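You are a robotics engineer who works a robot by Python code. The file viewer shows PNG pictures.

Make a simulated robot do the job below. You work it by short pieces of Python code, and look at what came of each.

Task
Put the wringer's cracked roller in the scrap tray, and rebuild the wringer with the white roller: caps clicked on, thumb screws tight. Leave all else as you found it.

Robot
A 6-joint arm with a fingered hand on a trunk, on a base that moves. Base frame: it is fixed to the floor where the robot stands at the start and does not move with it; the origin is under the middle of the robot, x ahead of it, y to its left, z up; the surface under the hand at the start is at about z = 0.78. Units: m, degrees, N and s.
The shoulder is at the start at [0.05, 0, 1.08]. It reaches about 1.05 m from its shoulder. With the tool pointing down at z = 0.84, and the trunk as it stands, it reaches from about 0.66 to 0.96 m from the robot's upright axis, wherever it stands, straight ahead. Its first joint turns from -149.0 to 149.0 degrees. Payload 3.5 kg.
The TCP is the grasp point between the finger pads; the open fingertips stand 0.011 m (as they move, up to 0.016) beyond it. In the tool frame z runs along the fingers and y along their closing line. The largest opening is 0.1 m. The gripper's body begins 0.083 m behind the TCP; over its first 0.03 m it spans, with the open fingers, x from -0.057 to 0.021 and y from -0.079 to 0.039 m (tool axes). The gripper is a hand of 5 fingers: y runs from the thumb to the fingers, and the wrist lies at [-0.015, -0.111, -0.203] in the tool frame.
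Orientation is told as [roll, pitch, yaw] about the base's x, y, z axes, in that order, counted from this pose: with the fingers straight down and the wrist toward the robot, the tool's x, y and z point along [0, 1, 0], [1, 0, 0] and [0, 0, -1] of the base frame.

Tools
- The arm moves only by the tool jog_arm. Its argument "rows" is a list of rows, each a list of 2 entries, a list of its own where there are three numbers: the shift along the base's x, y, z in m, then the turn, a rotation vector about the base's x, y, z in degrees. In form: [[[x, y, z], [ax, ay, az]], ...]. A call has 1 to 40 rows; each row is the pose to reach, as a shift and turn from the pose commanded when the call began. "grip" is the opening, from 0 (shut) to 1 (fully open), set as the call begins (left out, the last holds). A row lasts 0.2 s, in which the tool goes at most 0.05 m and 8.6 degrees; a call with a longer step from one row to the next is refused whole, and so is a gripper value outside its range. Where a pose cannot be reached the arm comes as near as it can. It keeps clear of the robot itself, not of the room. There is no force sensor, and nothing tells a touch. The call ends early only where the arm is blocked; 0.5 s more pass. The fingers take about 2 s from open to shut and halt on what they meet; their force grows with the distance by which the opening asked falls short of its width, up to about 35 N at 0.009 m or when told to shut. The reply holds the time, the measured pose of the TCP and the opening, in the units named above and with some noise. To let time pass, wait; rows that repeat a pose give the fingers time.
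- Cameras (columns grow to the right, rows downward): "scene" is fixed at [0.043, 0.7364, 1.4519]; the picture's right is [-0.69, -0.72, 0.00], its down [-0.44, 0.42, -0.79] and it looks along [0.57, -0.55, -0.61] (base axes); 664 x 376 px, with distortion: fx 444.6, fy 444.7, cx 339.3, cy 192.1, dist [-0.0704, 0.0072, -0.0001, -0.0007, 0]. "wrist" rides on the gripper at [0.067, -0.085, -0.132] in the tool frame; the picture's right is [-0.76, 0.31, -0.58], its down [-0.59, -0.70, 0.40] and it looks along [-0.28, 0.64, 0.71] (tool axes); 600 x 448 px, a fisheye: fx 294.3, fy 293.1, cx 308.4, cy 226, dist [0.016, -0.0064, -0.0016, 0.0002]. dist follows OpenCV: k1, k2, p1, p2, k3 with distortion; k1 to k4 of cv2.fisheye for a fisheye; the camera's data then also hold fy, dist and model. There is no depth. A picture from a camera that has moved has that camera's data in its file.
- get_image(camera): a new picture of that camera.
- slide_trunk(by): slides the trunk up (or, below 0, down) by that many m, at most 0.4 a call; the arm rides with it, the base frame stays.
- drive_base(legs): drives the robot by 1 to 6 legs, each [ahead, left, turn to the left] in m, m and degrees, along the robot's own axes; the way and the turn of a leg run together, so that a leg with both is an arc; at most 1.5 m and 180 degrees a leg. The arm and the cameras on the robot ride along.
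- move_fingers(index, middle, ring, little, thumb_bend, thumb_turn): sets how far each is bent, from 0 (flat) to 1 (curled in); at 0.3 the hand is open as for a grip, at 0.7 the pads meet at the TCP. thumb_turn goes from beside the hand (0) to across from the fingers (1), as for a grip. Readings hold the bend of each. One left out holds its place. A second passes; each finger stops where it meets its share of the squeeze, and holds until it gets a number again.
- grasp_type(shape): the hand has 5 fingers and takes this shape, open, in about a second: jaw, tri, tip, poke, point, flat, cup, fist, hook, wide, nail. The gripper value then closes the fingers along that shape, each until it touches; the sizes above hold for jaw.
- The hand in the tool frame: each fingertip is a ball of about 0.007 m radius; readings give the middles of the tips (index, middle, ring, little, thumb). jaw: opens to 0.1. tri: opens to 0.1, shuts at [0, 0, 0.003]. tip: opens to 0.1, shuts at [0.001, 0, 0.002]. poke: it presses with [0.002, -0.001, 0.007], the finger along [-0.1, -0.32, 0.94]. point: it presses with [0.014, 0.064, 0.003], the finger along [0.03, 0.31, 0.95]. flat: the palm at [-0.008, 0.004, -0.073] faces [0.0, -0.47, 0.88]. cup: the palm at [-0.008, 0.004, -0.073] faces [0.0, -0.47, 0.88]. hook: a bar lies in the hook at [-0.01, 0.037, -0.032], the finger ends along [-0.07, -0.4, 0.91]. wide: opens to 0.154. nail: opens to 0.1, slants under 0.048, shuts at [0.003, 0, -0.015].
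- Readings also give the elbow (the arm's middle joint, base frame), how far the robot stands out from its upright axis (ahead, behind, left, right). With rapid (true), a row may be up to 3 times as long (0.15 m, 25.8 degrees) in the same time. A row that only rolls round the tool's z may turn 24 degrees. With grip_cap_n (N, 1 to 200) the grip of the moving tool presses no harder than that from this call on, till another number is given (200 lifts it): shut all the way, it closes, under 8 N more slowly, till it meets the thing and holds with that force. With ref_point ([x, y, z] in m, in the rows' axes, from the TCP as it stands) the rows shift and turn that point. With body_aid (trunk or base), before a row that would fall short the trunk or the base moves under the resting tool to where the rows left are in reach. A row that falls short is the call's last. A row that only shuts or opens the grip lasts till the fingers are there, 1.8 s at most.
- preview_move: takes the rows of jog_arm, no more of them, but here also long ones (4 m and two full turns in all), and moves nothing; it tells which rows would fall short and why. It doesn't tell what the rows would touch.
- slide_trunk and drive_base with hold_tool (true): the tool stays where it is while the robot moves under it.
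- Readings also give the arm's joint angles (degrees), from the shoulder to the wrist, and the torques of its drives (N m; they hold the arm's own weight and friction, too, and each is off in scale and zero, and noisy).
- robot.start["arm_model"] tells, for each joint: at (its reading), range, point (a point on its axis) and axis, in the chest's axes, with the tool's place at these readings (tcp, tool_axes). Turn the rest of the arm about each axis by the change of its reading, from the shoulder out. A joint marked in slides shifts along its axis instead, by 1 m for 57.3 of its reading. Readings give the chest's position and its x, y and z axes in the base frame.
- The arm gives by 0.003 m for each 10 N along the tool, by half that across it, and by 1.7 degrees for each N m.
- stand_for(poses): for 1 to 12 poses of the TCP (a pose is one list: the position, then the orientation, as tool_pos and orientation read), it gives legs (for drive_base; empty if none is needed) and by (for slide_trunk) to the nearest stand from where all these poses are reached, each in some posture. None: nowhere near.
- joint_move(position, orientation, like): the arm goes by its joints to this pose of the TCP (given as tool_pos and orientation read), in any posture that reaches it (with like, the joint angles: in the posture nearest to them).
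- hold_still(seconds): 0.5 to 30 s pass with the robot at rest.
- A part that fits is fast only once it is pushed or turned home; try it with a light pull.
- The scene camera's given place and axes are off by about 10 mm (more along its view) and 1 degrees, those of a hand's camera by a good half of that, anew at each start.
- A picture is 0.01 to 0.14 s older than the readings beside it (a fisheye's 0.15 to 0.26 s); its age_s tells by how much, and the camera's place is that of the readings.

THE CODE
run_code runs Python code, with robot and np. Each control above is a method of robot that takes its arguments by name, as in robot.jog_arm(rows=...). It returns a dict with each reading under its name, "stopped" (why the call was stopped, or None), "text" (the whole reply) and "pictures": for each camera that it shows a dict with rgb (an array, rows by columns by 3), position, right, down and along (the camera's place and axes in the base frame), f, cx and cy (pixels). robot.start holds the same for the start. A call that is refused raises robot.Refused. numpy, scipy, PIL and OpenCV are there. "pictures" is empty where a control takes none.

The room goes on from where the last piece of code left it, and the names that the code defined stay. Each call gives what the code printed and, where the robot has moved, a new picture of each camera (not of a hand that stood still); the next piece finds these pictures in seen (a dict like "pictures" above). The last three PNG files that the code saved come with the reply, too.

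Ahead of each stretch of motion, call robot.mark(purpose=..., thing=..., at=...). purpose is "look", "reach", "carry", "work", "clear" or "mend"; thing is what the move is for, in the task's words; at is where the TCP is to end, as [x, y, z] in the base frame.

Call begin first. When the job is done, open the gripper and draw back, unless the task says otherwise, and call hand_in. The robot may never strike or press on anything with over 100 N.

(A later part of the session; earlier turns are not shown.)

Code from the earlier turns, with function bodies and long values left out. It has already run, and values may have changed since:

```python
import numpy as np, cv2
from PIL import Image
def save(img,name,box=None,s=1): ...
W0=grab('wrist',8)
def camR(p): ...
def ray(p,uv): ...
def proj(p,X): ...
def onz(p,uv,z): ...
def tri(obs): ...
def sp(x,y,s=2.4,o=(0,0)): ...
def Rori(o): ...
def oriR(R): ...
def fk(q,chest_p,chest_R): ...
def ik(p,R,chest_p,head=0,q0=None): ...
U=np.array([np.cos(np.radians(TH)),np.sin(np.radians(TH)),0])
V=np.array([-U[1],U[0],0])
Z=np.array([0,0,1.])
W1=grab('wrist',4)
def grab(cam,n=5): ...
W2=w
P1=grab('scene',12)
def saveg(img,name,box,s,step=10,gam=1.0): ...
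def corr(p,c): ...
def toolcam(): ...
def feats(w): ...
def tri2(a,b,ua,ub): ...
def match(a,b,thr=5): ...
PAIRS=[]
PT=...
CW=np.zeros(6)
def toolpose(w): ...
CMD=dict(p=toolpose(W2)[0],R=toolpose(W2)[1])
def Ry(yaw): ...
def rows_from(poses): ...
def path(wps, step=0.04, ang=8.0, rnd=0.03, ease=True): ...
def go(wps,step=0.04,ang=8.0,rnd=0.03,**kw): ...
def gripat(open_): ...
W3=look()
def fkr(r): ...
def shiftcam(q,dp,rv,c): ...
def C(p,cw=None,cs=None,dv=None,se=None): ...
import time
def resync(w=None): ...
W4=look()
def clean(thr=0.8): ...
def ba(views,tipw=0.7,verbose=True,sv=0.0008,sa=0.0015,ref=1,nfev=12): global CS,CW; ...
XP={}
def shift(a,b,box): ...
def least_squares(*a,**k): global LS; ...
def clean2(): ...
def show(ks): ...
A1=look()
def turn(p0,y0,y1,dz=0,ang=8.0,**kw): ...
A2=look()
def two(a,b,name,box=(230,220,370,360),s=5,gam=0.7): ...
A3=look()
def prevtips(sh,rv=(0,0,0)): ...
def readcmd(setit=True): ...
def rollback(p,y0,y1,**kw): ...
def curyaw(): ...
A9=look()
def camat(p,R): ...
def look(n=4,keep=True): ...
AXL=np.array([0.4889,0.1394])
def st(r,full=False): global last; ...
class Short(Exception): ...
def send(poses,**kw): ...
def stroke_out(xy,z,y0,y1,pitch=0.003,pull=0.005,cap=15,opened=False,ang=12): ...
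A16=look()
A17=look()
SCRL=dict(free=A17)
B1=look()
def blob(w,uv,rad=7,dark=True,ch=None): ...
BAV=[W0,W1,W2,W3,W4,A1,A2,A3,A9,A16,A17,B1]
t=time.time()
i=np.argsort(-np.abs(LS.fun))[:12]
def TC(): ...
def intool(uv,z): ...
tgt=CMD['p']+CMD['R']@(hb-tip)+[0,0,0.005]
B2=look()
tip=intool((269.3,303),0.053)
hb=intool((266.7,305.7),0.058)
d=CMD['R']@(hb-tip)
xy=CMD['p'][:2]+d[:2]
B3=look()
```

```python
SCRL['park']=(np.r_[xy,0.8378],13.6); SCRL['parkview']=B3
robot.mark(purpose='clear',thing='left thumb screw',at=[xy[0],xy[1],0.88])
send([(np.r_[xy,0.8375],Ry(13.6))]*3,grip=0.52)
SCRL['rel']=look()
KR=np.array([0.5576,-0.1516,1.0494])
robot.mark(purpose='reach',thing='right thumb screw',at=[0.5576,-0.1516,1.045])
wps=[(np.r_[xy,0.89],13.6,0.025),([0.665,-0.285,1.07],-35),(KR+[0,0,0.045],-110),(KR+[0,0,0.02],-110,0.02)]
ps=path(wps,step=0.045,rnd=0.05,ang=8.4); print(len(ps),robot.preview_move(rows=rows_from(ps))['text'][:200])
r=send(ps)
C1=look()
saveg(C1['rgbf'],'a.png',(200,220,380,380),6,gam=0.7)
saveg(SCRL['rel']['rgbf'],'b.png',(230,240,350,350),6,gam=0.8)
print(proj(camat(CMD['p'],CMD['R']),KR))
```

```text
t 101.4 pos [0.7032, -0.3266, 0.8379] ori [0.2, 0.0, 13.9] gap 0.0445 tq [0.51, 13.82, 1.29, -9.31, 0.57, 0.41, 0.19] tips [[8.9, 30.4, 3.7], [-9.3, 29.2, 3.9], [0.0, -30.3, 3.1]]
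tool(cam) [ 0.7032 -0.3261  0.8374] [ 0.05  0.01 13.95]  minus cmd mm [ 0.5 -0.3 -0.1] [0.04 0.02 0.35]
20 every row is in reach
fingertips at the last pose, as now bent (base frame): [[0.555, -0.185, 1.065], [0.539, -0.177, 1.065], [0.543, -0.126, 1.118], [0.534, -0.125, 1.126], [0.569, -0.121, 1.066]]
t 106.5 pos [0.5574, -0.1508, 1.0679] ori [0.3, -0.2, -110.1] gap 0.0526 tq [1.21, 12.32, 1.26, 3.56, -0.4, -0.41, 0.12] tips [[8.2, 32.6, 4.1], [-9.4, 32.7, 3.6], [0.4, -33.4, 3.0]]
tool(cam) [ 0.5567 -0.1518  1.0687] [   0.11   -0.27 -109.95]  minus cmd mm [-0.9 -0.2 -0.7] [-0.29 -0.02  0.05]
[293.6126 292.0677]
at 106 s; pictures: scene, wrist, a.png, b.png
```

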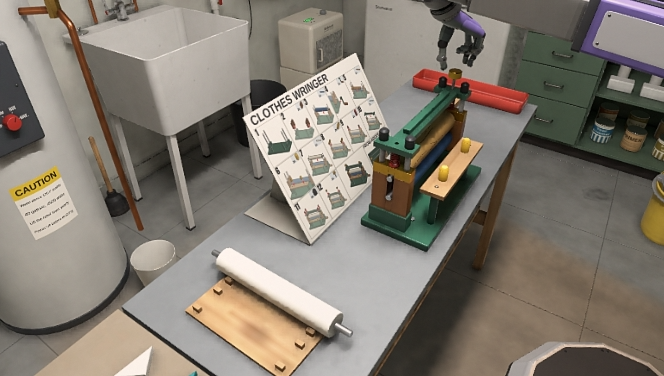

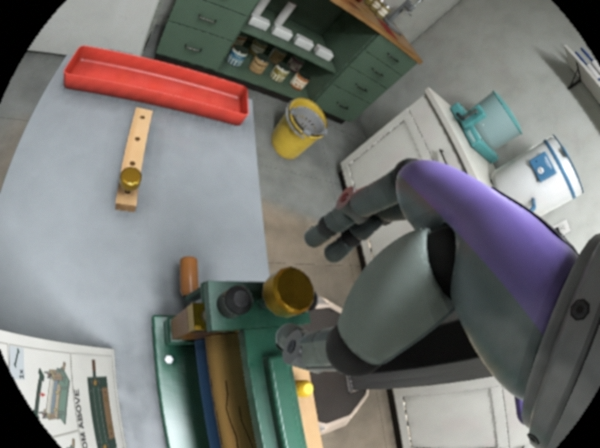

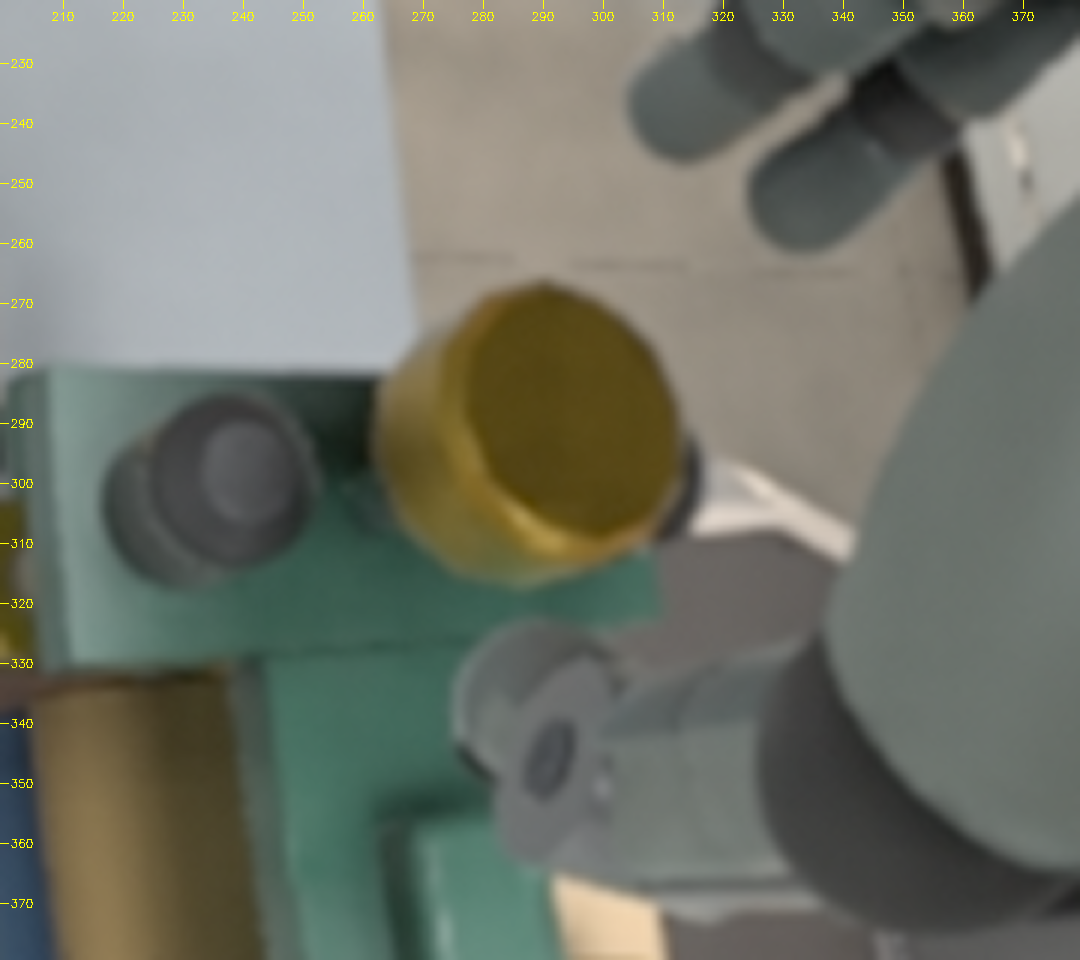

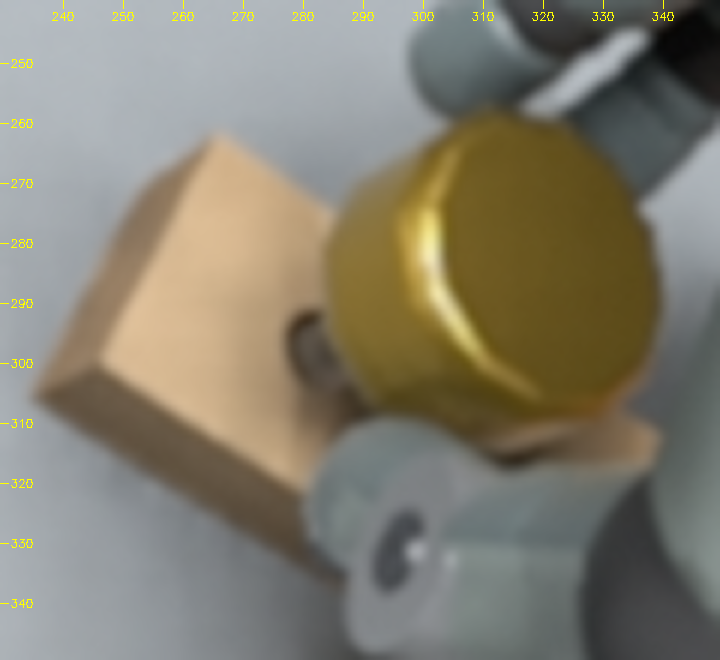

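```python
cm=camat(CMD['p'],CMD['R'])
cb=onz(cm,(240.5,298.0),1.0268); kn=onz(cm,(294.7,287.8),1.0494); print(cb,cb-0.028*U,kn)
PT['capRB'].append((C1,(240.5,298.0)))
for k,uv,rd in (('h2',(132.5,163.3),3),('h3',(137,139),3),('h4',(142,117.5),3)):
    b_,rr=blob(C1,uv,rd); print(k,b_,rr,proj(C(C1),XP[k])); PT[k].append((C1,tuple(b_)))
b_,rr=blob(C1,(168.7,359),7); print(b_,proj(C(C1),XP['rivBR'])); PT['rivBR'].append((C1,tuple(b_)))
PT['h1'][-1]=(B1,(260.9,321.1)); PT['h1'].append((B2,(266.7,305.7)))
for a,b in ((C1,W3),(C1,A1),(B2,B1),(C1,A16)):
    ua,ub=match(C(a),C(b),3); PAIRS.append((a,b,ua,ub))
clean(1.2); clean2()
BAV+= [C1,B2]
ba(BAV,nfev=20,verbose=False,sv=0.001,sa=0.0015)
show(('knobL','knobR','capLB','capLF','capRB','capRF','h1','h2','h3','h4','signBL','tabFL','plBL','plFL','plFR','plBR','trayA','trayB'))
cm=camat(CMD['p'],CMD['R'])
cb=onz(cm,(240.5,298.0),XP['capRB'][2]); kn=onz(cm,(294.7,287.8),XP['knobR'][2]); print(cb,cb-0.028*U,kn)
```

```text
[ 0.5839 -0.147   1.0268] [ 0.5567 -0.1536  1.0268] [ 0.5569 -0.1546  1.0494]
h2 [131.9736 163.0675] 1.9423083 [130.7259 163.6363]
h3 [136.9651 138.4734] 1.9087816 [136.2416 138.7094]
h4 [142.0194 116.9558] 1.9643564 [141.63   117.1356]
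[168.3133 359.1098] [168.0786 361.7589]
 view 0 [-0.7  0.2 -0.9] [ 0.04  0.03 -0.05]
 view 1 [ 0.8 -0.1 -0.7] [-0.06  0.36  0.04]
 view 2 [-1.6 -4.8  0.9] [0.15 0.01 0.01]
 view 3 [0.7 0.3 0.5] [ 0.01 -0.02 -0.  ]
 view 4 [-0.2 -1.2  2.8] [-0.12  0.   -0.03]
 view 5 [-0.7 -0.2  0.2] [0.01 0.02 0.02]
 view 6 [ 0.8 -0.  -0.2] [-0.19 -0.11 -0.14]
 view 7 [0.5 0.4 0. ] [-0.01  0.01  0.03]
 view 8 [-0.5 -0.1 -2.8] [ 0.01 -0.09  0.01]
 view 9 [0.7 0.4 0.1] [ 0.06 -0.08  0.25]
 view 10 [-0.8  0.1 -0.1] [0.   0.01 0.01]
 view 11 [ 0.6 -0.7  0.2] [0.02 0.02 0.06]
 view 12 [ 0.   2.1 -0.3] [-0.1   0.03 -0.07]
 view 13 [0.  0.7 0.1] [-0.01 -0.02 -0.04]
 stand 0 [0.4062 0.9441] -0.03626544801594561
CW [-2.083   0.1927 -1.6875] [0.5905 0.1167 0.2432] sd [0.4969 0.5139 0.8652] [0.0985 0.09   0.115 ]
CS [ 7.8209  0.9408 -0.6259] [0.0037 0.5319 0.2887] cost 492.3061683464232
tips [-0.8  1.6 -2.5  1.5  0.7 -0.7 -0.5 -0.4 -1.1  0.4  2.7 -0.2]
knobL [0.4894 0.1391 1.0495] [0.5084 0.0201]
knobR [ 0.5572 -0.153   1.0491] [ 0.5056 -0.2797]
capLB [0.5162 0.1452 1.0269] [0.5359 0.0198]
capLF [0.4619 0.1323 1.0269] [0.4801 0.02  ]
capRB [ 0.5831 -0.1451  1.0253] [ 0.5326 -0.2782]
capRF [ 0.5294 -0.1562  1.0254] [ 0.4779 -0.2763]
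h1 [ 0.7029 -0.3246  0.8047] [ 0.6069 -0.4808]
h2 [ 0.7137 -0.3721  0.8077] [ 0.6062 -0.5295]
h3 [ 0.7254 -0.4237  0.8062] [ 0.6054 -0.5824]
h4 [ 0.7365 -0.4734  0.8066] [ 0.6045 -0.6333]
signBL [0.5674 0.3002 0.7884] [0.6221 0.1583]
tabFL [0.6934 0.6639 0.7814] [0.8301 0.4822]
plBL [0.5262 0.1654 1.0042] [0.5503 0.037 ]
plFL [0.4449 0.1472 1.0031] [0.467  0.0385]
plFR [0.4538 0.111  1.0045] [0.4672 0.0012]
plBR [0.5336 0.1297 1.002 ] [0.5491 0.0006]
trayA [ 0.9207 -0.4915  0.8251] [ 0.7793 -0.6943]
trayB [ 0.9449 -0.5842  0.8221] [ 0.7811 -0.79  ]
[ 0.5834 -0.1474  1.0253] [ 0.5562 -0.154   1.0253] [ 0.5567 -0.1547  1.0491]
at 106 s; pictures: none, as the robot has not moved
```

```python
AXR=np.array([0.5567,-0.1535])
def okpose(poses):
    t=robot.preview_move(rows=rows_from(poses))['text']; return t.startswith('every row'),t.split('\n')[0]
for z in (1.045,1.063):
    print(z,[(y,okpose([(np.r_[AXR,z],Ry(y))])[0]) for y in (-112,-115,-118,-121,-124)],[(y,okpose([(np.r_[AXR,z],Ry(-20)),(np.r_[AXR,z],Ry(y))])[0]) for y in (68,70,72,74,76,78)])
```

```text
1.045 [(-112, True), (-115, True), (-118, True), (-121, True), (-124, False)] [(68, True), (70, True), (72, False), (74, False), (76, False), (78, False)]
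1.063 [(-112, True), (-115, True), (-118, True), (-121, False), (-124, False)] [(68, True), (70, True), (72, False), (74, False), (76, False), (78, False)]
at 106 s; pictures: scene, wrist
```

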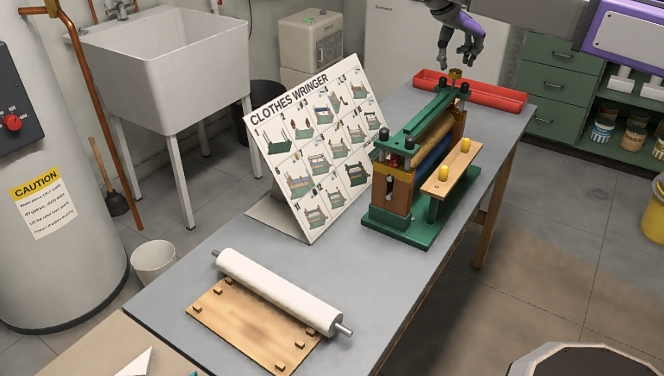

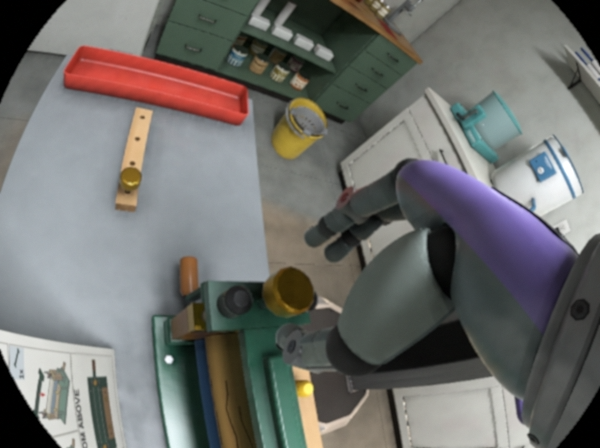

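```python
r=go([(np.r_[AXR,1.0445],-117)],step=0.015,grip=0.42)
C2=look()
robot.mark(purpose='work',thing='right thumb screw',at=[0.5567,-0.1535,1.062])
r=stroke_out(AXR,1.0445,-117,68,pull=0.0,cap=22,opened=True,ang=12)
C3=look(); S18=grab('scene',8)
two(C2,C3,'a.png')
Image.fromarray(np.hstack([saveg(x['rgbf'],None,(425,50,480,125),9,gam=0.75) for x in (P1,S18)])).save('b.png')
```

```text
t 107.4 pos [0.5575, -0.1533, 1.0436] ori [0.1, -0.3, -117.1] gap 0.0466 tq [-0.3, 12.06, 1.16, 1.55, -0.29, -0.63, 0.21] tips [[8.2, 28.3, 3.5], [-8.6, 27.8, 4.4], [0.1, -29.0, 3.4]]
tool(cam) [ 0.5568 -0.1539  1.0437] [   0.04   -0.38 -117.11]  minus cmd mm [ 0.1 -0.4 -0.8] [-0.35  0.14 -0.11]
t 108.8 pos [0.5576, -0.1535, 1.0433] ori [0.1, -0.3, -117.1] gap 0.0233 tq [0.07, 12.29, 1.21, 2.8, -0.29, -0.6, 0.14] tips [[9.0, 18.1, 4.1], [-9.0, 16.7, 4.1], [0.4, -20.7, 2.5]]
t 112.7 pos [0.5562, -0.1519, 1.0458] ori [-0.4, 0.0, 68.2] gap 0.0195 tq [2.38, 12.17, 1.19, 6.13, 0.51, 0.68, -0.02] tips [[9.1, 15.2, 3.9], [-10.1, 16.5, 3.6], [0.6, -21.7, 2.8]]
tool(cam) [ 0.5564 -0.1514  1.0457] [-0.58 -0.08 68.21]  minus cmd mm [-0.3  2.1 -0.3] [-0.14 -0.57  0.21]
at 113 s; pictures: scene, wrist, a.png, b.png
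```

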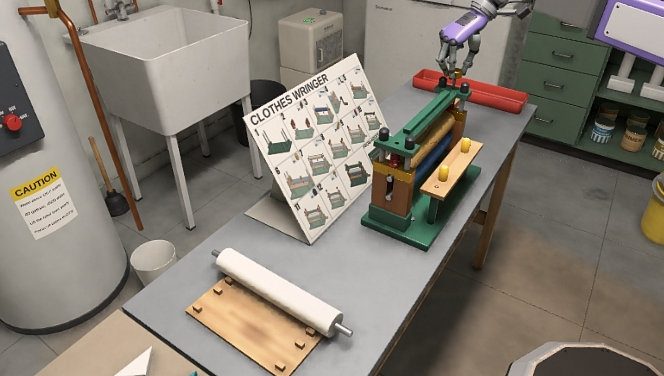

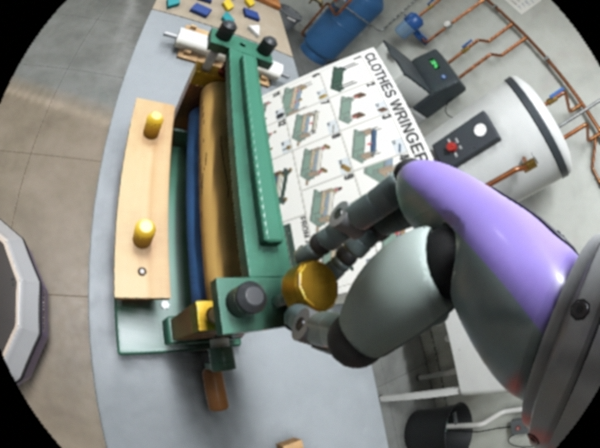

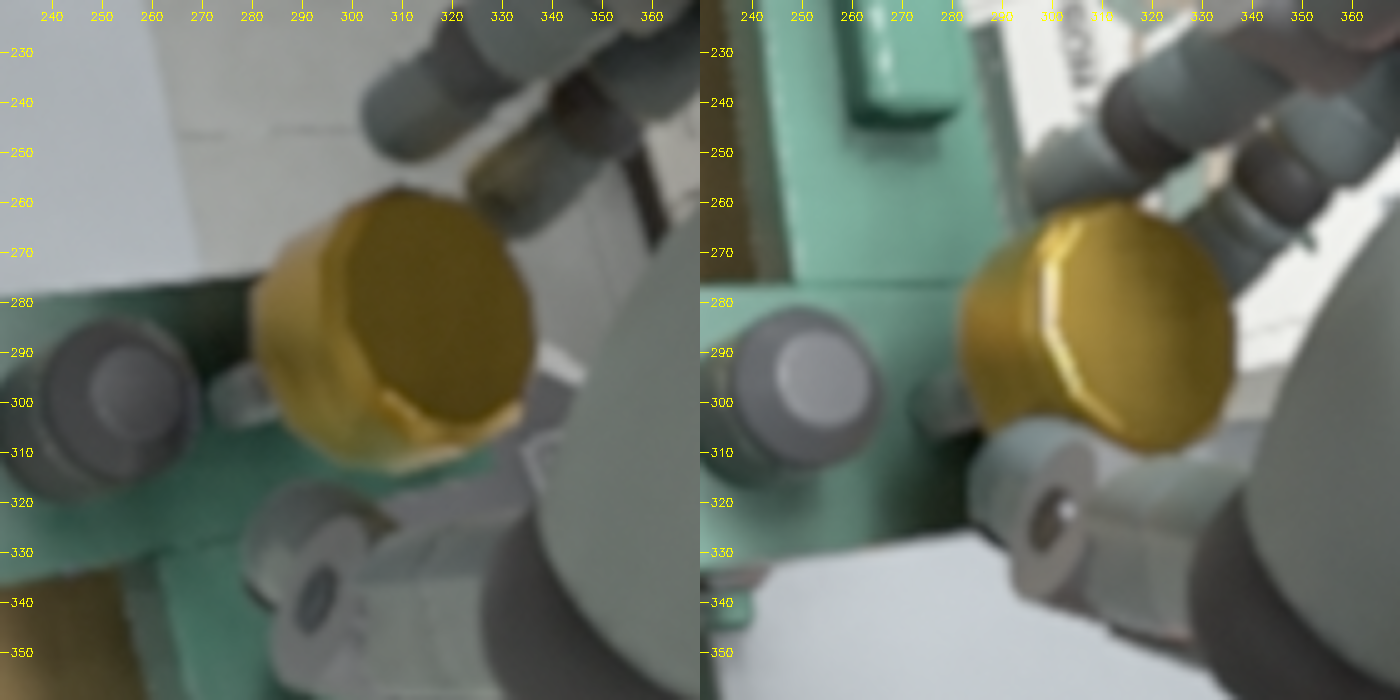

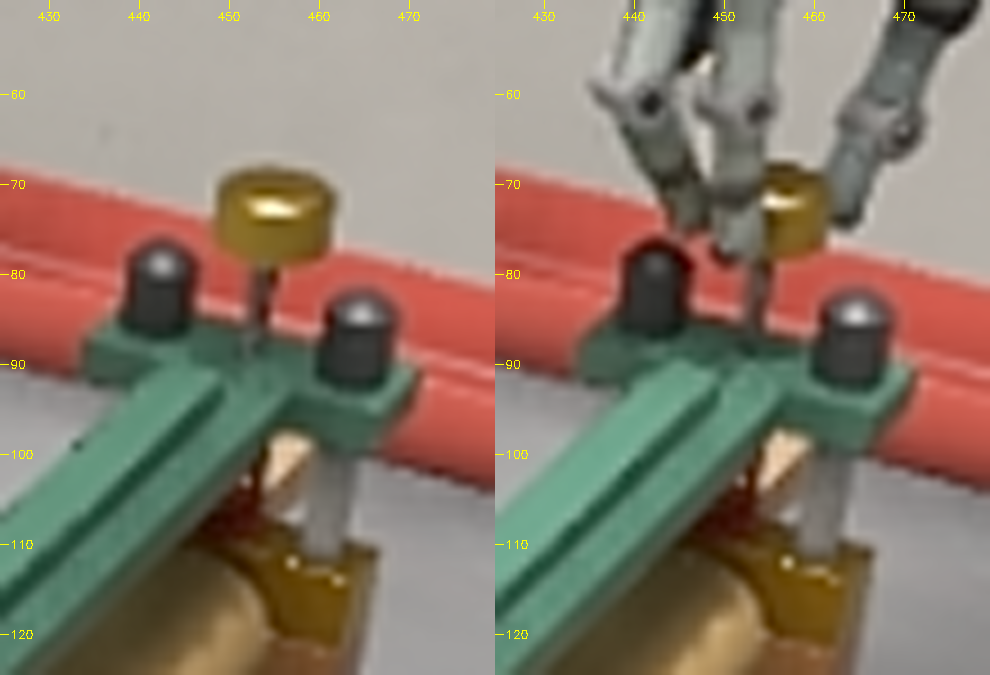

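```python
def ax(xy,z,yaw,off=0.001): return np.r_[xy[0]+off*np.cos(np.radians(yaw)),xy[1]+off*np.sin(np.radians(yaw)),z]
def ramp(y0,y1,ang):
    n=int(np.ceil(abs(y1-y0)/ang))+1; wgt=np.ones(n); wgt[0]=wgt[-1]=0.5; return np.cumsum(wgt)/wgt.sum()
def stroke(xy,z,y0,y1,pitch=0.003,bias=0.0,cap=15,opened=False,ang=18):
    yc=curyaw()
    if not opened:
        send([(ax(xy,z,yc),CMD['R'])]*2+[(ax(xy,z,yc+(y0-yc)*x),Ry(yc+(y0-yc)*x)) for x in ramp(yc,y0,22)],grip=0.44)
    send([(CMD['p'],CMD['R'])],grip=0.0,grip_cap_n=cap)
    dz=pitch*(y1-y0)/360
    return send([(ax(xy,z+dz*x+bias*min(1,x*2),y0+(y1-y0)*x),Ry(y0+(y1-y0)*x)) for x in ramp(y0,y1,ang)])
CMD['R']=Rori([-0.3,0.0,68.1])
z=1.0445+0.00154
for i in range(6):
    VERB=False; r=stroke(AXR,z,-117,68); z+=0.00154; VERB=True; st(r)
    if abs(np.array(r['tool_pos'])-CMD['p']).max()>0.004: break
C4=look(); S19=grab('scene',8)
two(C3,C4,'a.png')
Image.fromarray(np.hstack([saveg(x['rgbf'],None,(425,50,480,125),9,gam=0.75) for x in (P1,S19)])).save('b.png')
```

```text
t 121.1 pos [0.5566, -0.154, 1.0481] ori [-0.2, 0.1, 67.8] gap 0.0225 tq [1.13, 11.81, 0.82, 0.61, 0.69, 0.09, 0.19] tips [[9.1, 18.1, 3.8], [-8.9, 18.1, 3.4], [0.4, -20.6, 2.1]]
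t 129.4 pos [0.5573, -0.1527, 1.0486] ori [0.3, -0.1, 67.9] gap 0.0229 tq [1.2, 11.58, 1.4, 1.94, 0.8, -0.13, 0.11] tips [[9.7, 16.6, 3.5], [-7.5, 16.9, 4.0], [0.3, -21.8, 3.0]]
t 137.8 pos [0.5571, -0.1528, 1.0495] ori [0.0, -0.1, 67.9] gap 0.0221 tq [1.75, 11.49, 0.96, 5.12, 0.34, 0.37, 0.11] tips [[7.4, 16.0, 4.0], [-9.9, 16.4, 2.8], [-1.5, -23.0, 2.9]]
t 146.4 pos [0.5577, -0.1528, 1.0514] ori [0.3, 0.1, 67.8] gap 0.0241 tq [0.7, 11.79, 1.57, 1.71, 0.71, -0.02, 0.15] tips [[8.2, 17.7, 3.8], [-10.2, 18.3, 3.5], [1.5, -20.9, 3.3]]
t 154.4 pos [0.5563, -0.1521, 1.055] ori [0.0, 0.0, 67.6] gap 0.0218 tq [2.44, 10.39, 1.08, 1.24, -0.02, 0.28, 0.12] tips [[7.9, 17.0, 4.6], [-10.3, 15.2, 2.4], [-0.2, -22.1, 2.8]]
t 162.5 pos [0.5569, -0.1532, 1.0548] ori [0.0, 0.2, 68.0] gap 0.0236 tq [0.84, 11.46, 0.72, 2.96, 0.72, 0.06, 0.15] tips [[10.2, 18.3, 4.2], [-9.2, 17.6, 3.4], [0.8, -20.5, 2.4]]
tool(cam) [ 0.5563 -0.1524  1.0544] [-0.15  0.08 68.08]  minus cmd mm [-0.8  0.2 -0.9] [-0.13 -0.11  0.08]
at 163 s; pictures: scene, wrist, a.png, b.png
```

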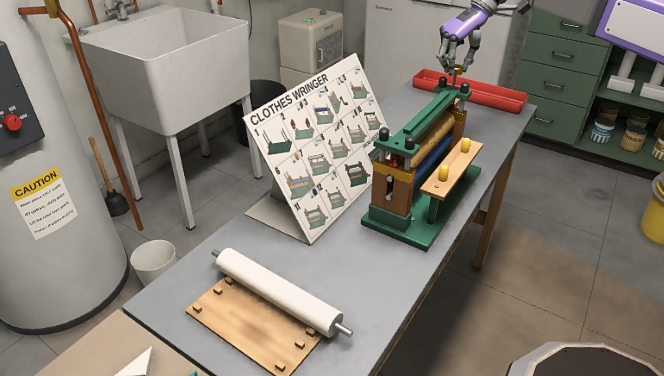

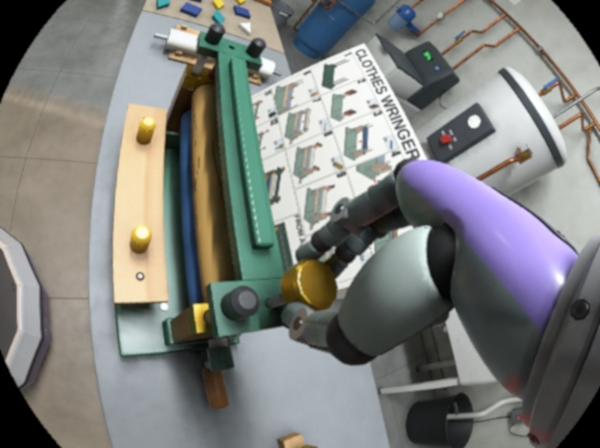

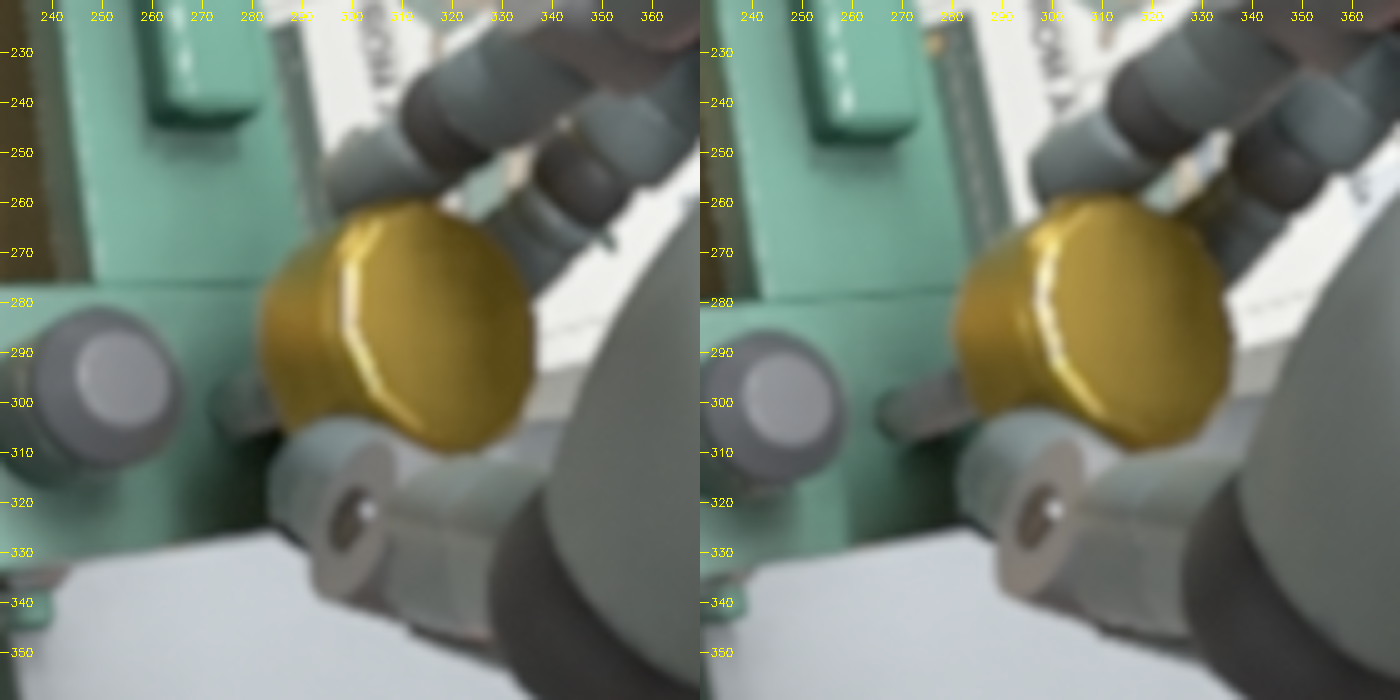

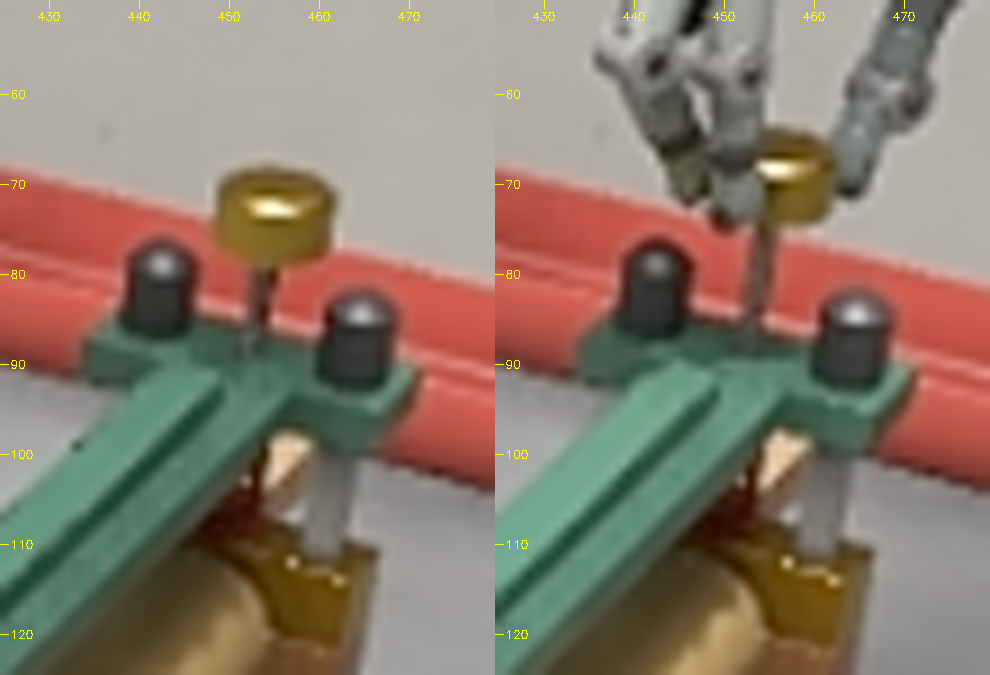

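```python
print(z)
r=stroke(AXR,z,-117,68,bias=0.005)
C5=look(); S20=grab('scene',8)
two(C4,C5,'a.png')
Image.fromarray(np.hstack([saveg(x['rgbf'],None,(425,50,480,125),9,gam=0.75) for x in (S19,S20)])).save('b.png')
```

```text
1.0552800000000007
t 166.3 pos [0.5573, -0.1541, 1.0552] ori [0.4, -0.3, -117.0] gap 0.0437 tq [1.21, 12.49, 1.5, 0.06, -0.31, -0.59, 0.16] tips [[8.9, 28.8, 4.5], [-8.5, 30.2, 3.8], [0.2, -30.1, 3.0]]
t 167.7 pos [0.5566, -0.1553, 1.0553] ori [0.3, -0.2, -117.1] gap 0.0252 tq [-0.16, 12.71, 1.37, 0.79, -0.57, -0.72, 0.19] tips [[8.7, 17.5, 4.7], [-8.8, 18.5, 3.9], [-0.3, -22.0, 3.7]]
t 170.6 pos [0.557, -0.1533, 1.0614] ori [0.1, 0.2, 68.1] gap 0.0234 tq [0.34, 11.75, 1.18, 3.27, 1.03, -0.06, 0.15] tips [[8.8, 17.3, 3.7], [-8.1, 16.7, 3.7], [0.2, -22.5, 3.1]]
tool(cam) [ 0.558  -0.1532  1.0604] [-0.02  0.16 68.14]  minus cmd mm [ 0.9 -0.6 -1.4] [-0.16  0.04  0.14]
at 171 s; pictures: scene, wrist, a.png, b.png
```

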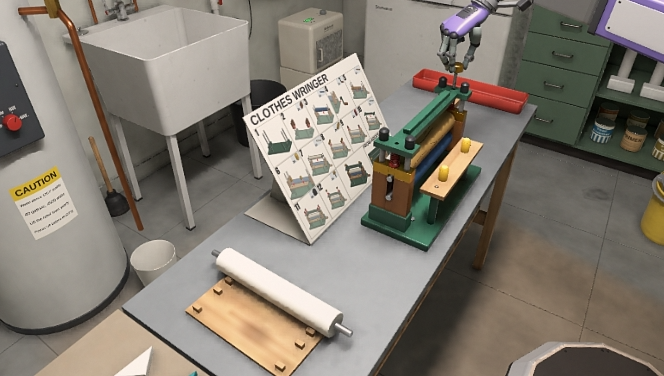

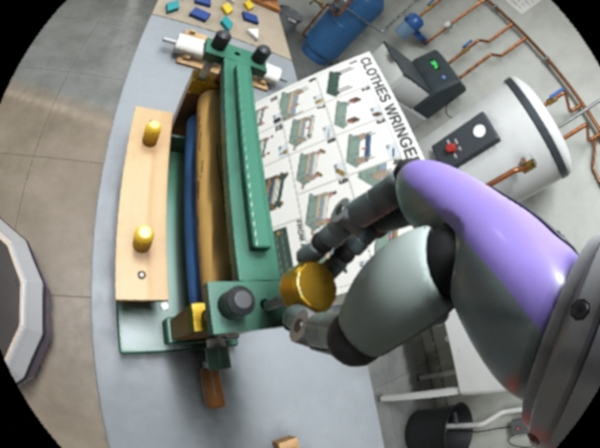

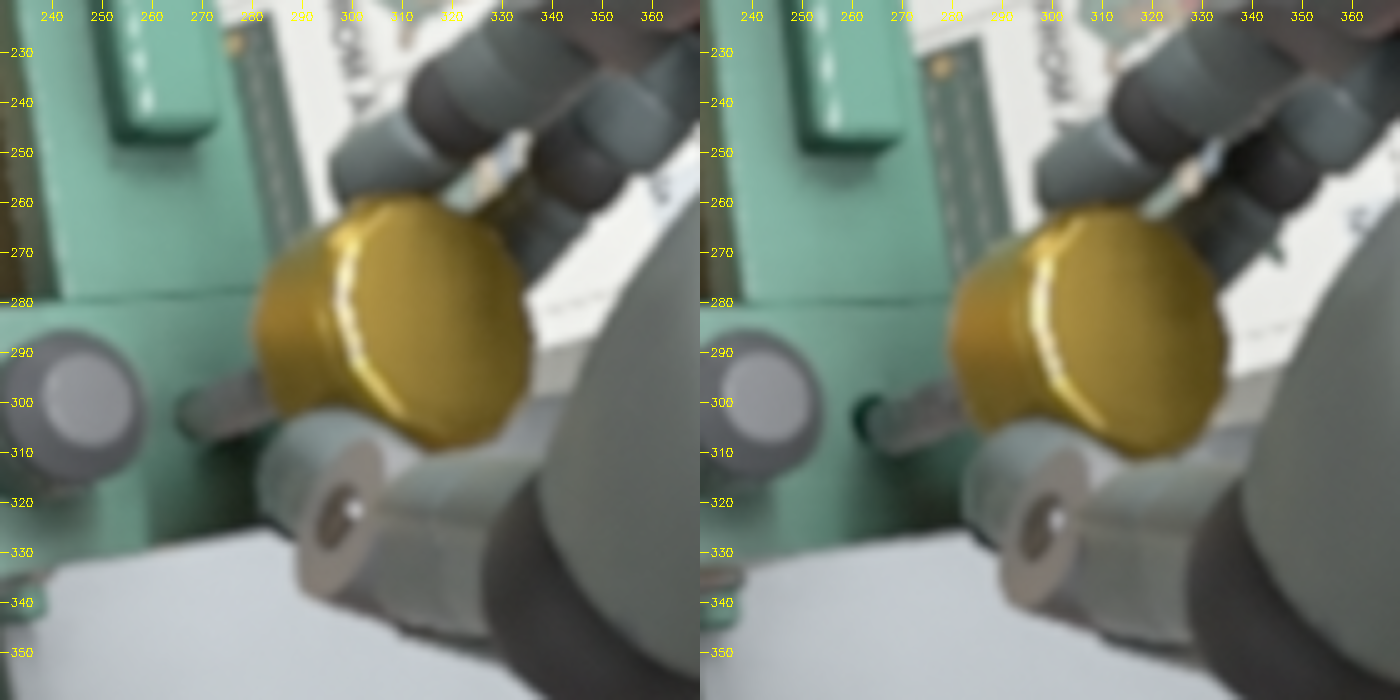

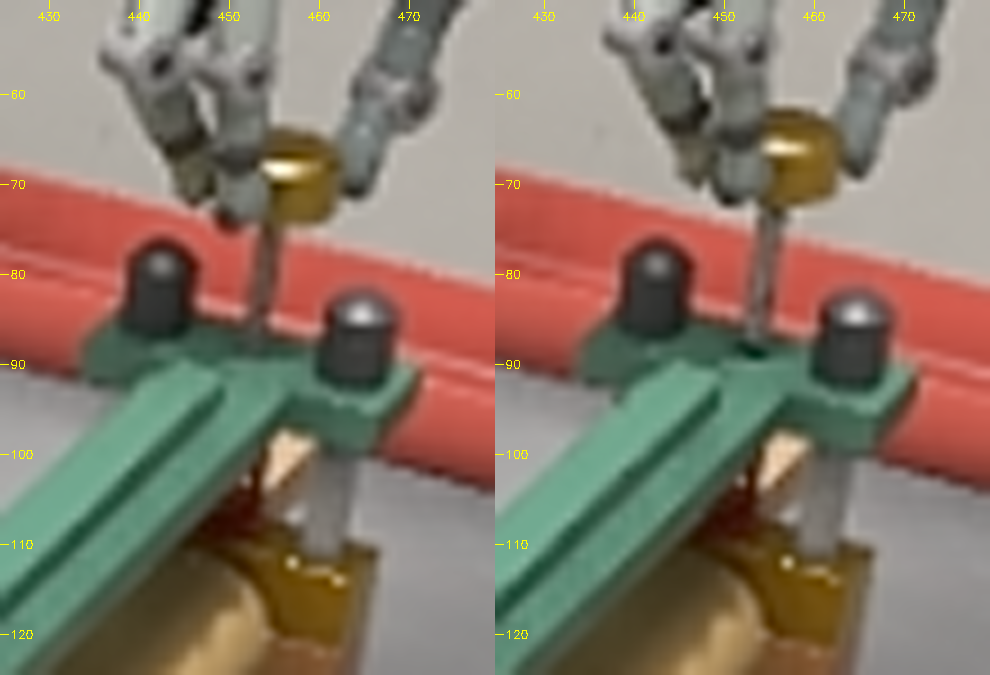

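```python
SCRR=dict(free=C5)
H2=np.array([0.7138,-0.3754])
robot.mark(purpose='carry',thing='right thumb screw',at=[0.7138,-0.3754,0.838])
wps=[(np.r_[AXR,1.105],60,0.025),([0.665,-0.30,1.085],30),(np.r_[H2,0.93],13.6),(np.r_[H2,0.864],13.6,0.025)]
ps=path(wps,step=0.045,rnd=0.05); print(len(ps),okpose(ps))
r=send(ps)
B4=look()
saveg(B4['rgbf'],'a.png',(230,260,330,350),10,gam=0.8)
```

```text
14 (True, 'every row is in reach')
t 174.6 pos [0.7136, -0.3762, 0.8626] ori [0.3, 0.0, 13.5] gap 0.0236 tq [-0.38, 15.07, 1.11, -8.12, 0.66, 0.49, 0.26] tips [[8.0, 16.1, 3.6], [-9.2, 16.7, 4.1], [0.2, -22.5, 3.1]]
tool(cam) [ 0.7149 -0.3746  0.862 ] [ 0.23 -0.16 13.58]  minus cmd mm [ 1.1  0.8 -2. ] [ 0.26 -0.1  -0.02]
at 175 s; pictures: scene, wrist, a.png
```

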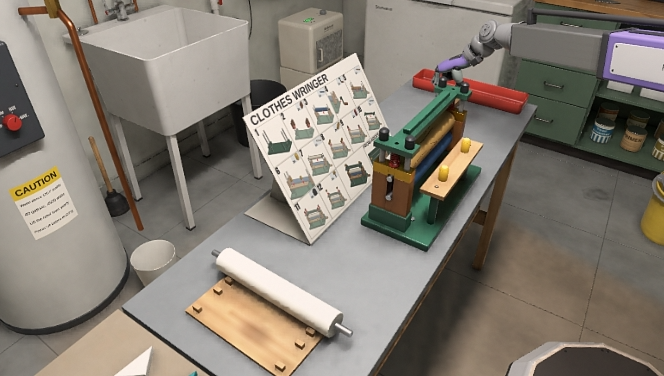

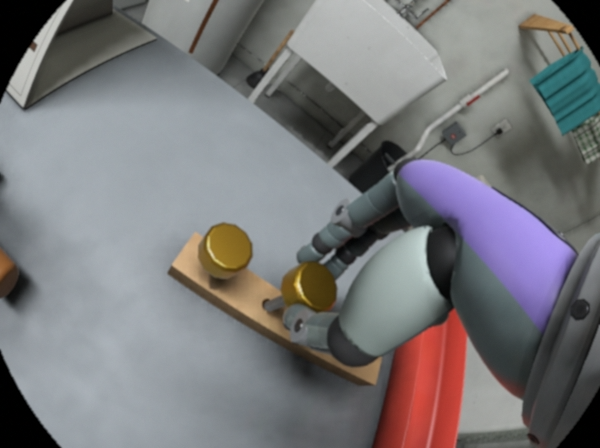

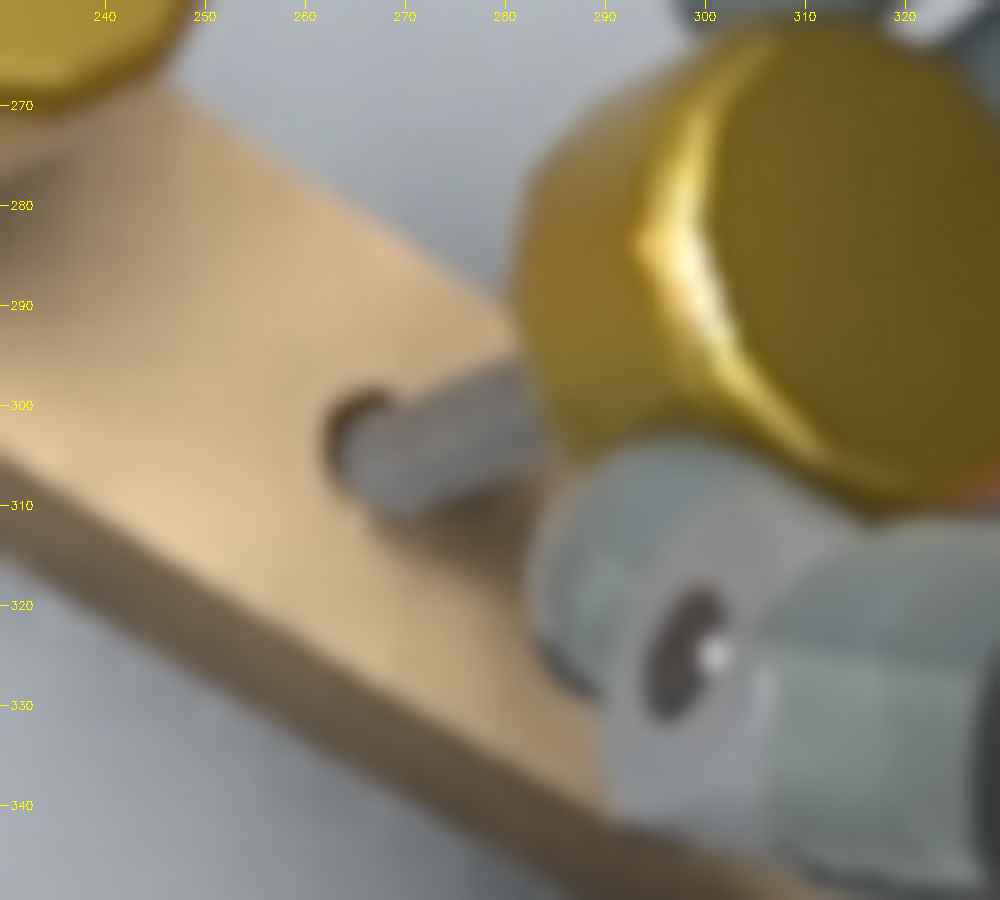

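```python
tip=intool((269.0,306.3),0.053); hb=intool((267.2,304.1),0.058); d=CMD['R']@(hb-tip); print(d)
xy=CMD['p'][:2]+d[:2]
r=go([(np.r_[xy,0.861],13.6,0.004),(np.r_[xy,0.8378],13.6,0.008)],rnd=0.001)
B5=look()
saveg(B5['rgbf'],'a.png',(230,240,350,350),6,gam=0.8)
for uv in ((76,366),(92,345),(22,300)): print(uv,[np.round([x@U,x@V],3) for x in (onz(C(B1),uv,0.81),onz(C(B1),uv,0.83))])
```

```text
[ 0.0029  0.0008 -0.005 ]
t 175.9 pos [0.7163, -0.3749, 0.8388] ori [0.3, -0.1, 13.5] gap 0.0236 tq [0.84, 11.53, 1.1, -9.21, 0.38, 0.03, 0.09] tips [[8.0, 16.1, 3.6], [-10.3, 17.3, 4.3], [0.2, -22.5, 3.1]]
tool(cam) [ 0.7174 -0.374   0.839 ] [ 0.21 -0.07 13.51]  minus cmd mm [0.7 0.5 1.2] [ 0.22 -0.02 -0.09]
(76, 366) [array([ 0.504, -0.379]), array([ 0.506, -0.381])]
(92, 345) [array([ 0.522, -0.381]), array([ 0.522, -0.383])]
(22, 300) [array([ 0.515, -0.325]), array([ 0.516, -0.332])]
at 176 s; pictures: scene, wrist, a.png
```

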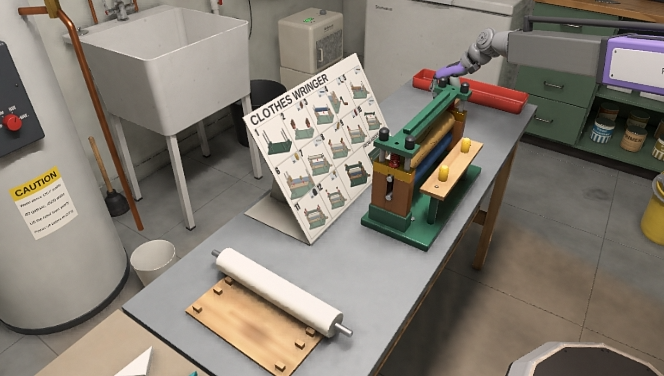

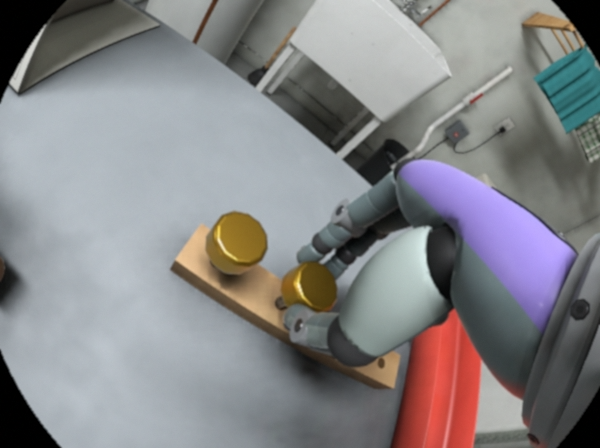

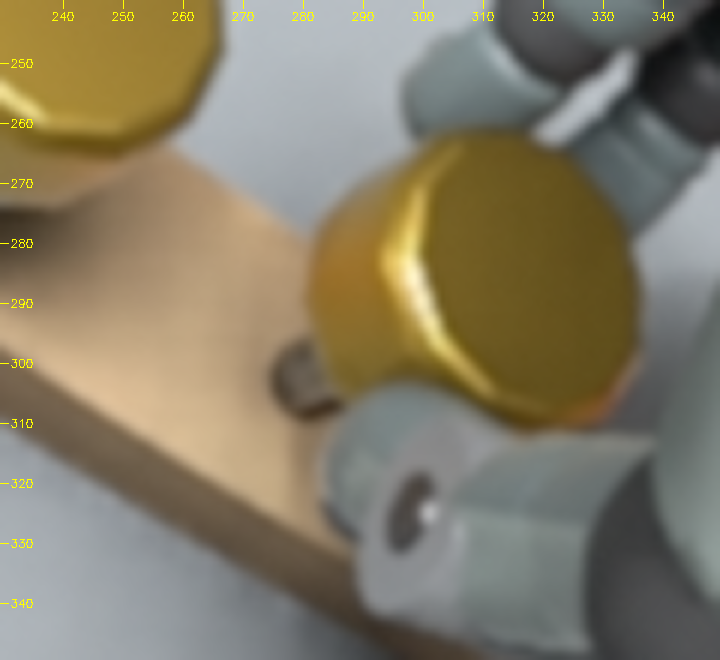

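```python
SCRR['park']=(np.r_[xy,0.8385],13.6); SCRR['parkview']=B5
robot.mark(purpose='clear',thing='right thumb screw',at=[xy[0],xy[1],0.88])
send([(np.r_[xy,0.8383],Ry(13.6))]*3,grip=0.44)
SCRR['rel']=look()
TW=np.degrees(np.arctan2(AXR[0]-AXL[0],AXL[1]-AXR[1])); UW=np.array([np.cos(np.radians(TW)),np.sin(np.radians(TW)),0]); VW=np.array([-UW[1],UW[0],0]); print(TW)
CAP={'RB':dict(xy=AXR+0.028*UW[:2]),'RF':dict(xy=AXR-0.028*UW[:2]),'LB':dict(xy=AXL+0.028*UW[:2]),'LF':dict(xy=AXL-0.028*UW[:2])}
def uvz(u,v,z): return u*U+v*V+z*Z
c=CAP['RB']['xy']
robot.mark(purpose='reach',thing='right back cap',at=[c[0],c[1],1.018])
wps=[(np.r_[xy,0.90],13.6,0.025),([0.66,-0.28,1.06],TW),(np.r_[c,1.06],TW),(np.r_[c,1.018],TW,0.015)]
ps=path(wps,step=0.045,rnd=0.04); print(len(ps),okpose(ps))
r=send(ps,grip=0.40) if 0 else send(ps)
D1=look()
saveg(D1['rgbf'],'a.png',(230,220,370,360),7,gam=0.6)
saveg(grab('scene')['rgbf'],'b.png',(425,50,480,125),9,gam=0.75)
print(proj(TC(),[0,0,1.018-1.0268]))
```

```text
t 177.7 pos [0.7168, -0.3742, 0.8381] ori [0.3, 0.0, 13.5] gap 0.0439 tq [0.15, 14.82, 0.82, -8.91, 0.64, 0.39, 0.14] tips [[9.1, 27.9, 4.6], [-9.1, 29.2, 4.2], [-0.1, -30.2, 2.8]]
tool(cam) [ 0.7161 -0.3734  0.8373] [ 0.18  0.01 13.51]  minus cmd mm [-0.6  1.2 -1. ] [ 0.17  0.05 -0.09]
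13.033184412100573
14 (True, 'every row is in reach')
t 180.9 pos [0.5821, -0.1473, 1.0184] ori [0.5, 0.3, 12.9] gap 0.0439 tq [0.43, 11.06, 0.95, 0.57, 0.37, 0.62, 0.14] tips [[9.1, 27.9, 4.6], [-9.1, 29.2, 4.2], [-0.1, -30.2, 2.8]]
tool(cam) [ 0.5831 -0.1468  1.0196] [ 0.38  0.1  13.04]  minus cmd mm [-0.9  0.4  1.6] [0.34 0.19 0.  ]
[321.3144 279.6534]
at 181 s; pictures: scene, wrist, a.png, b.png
```

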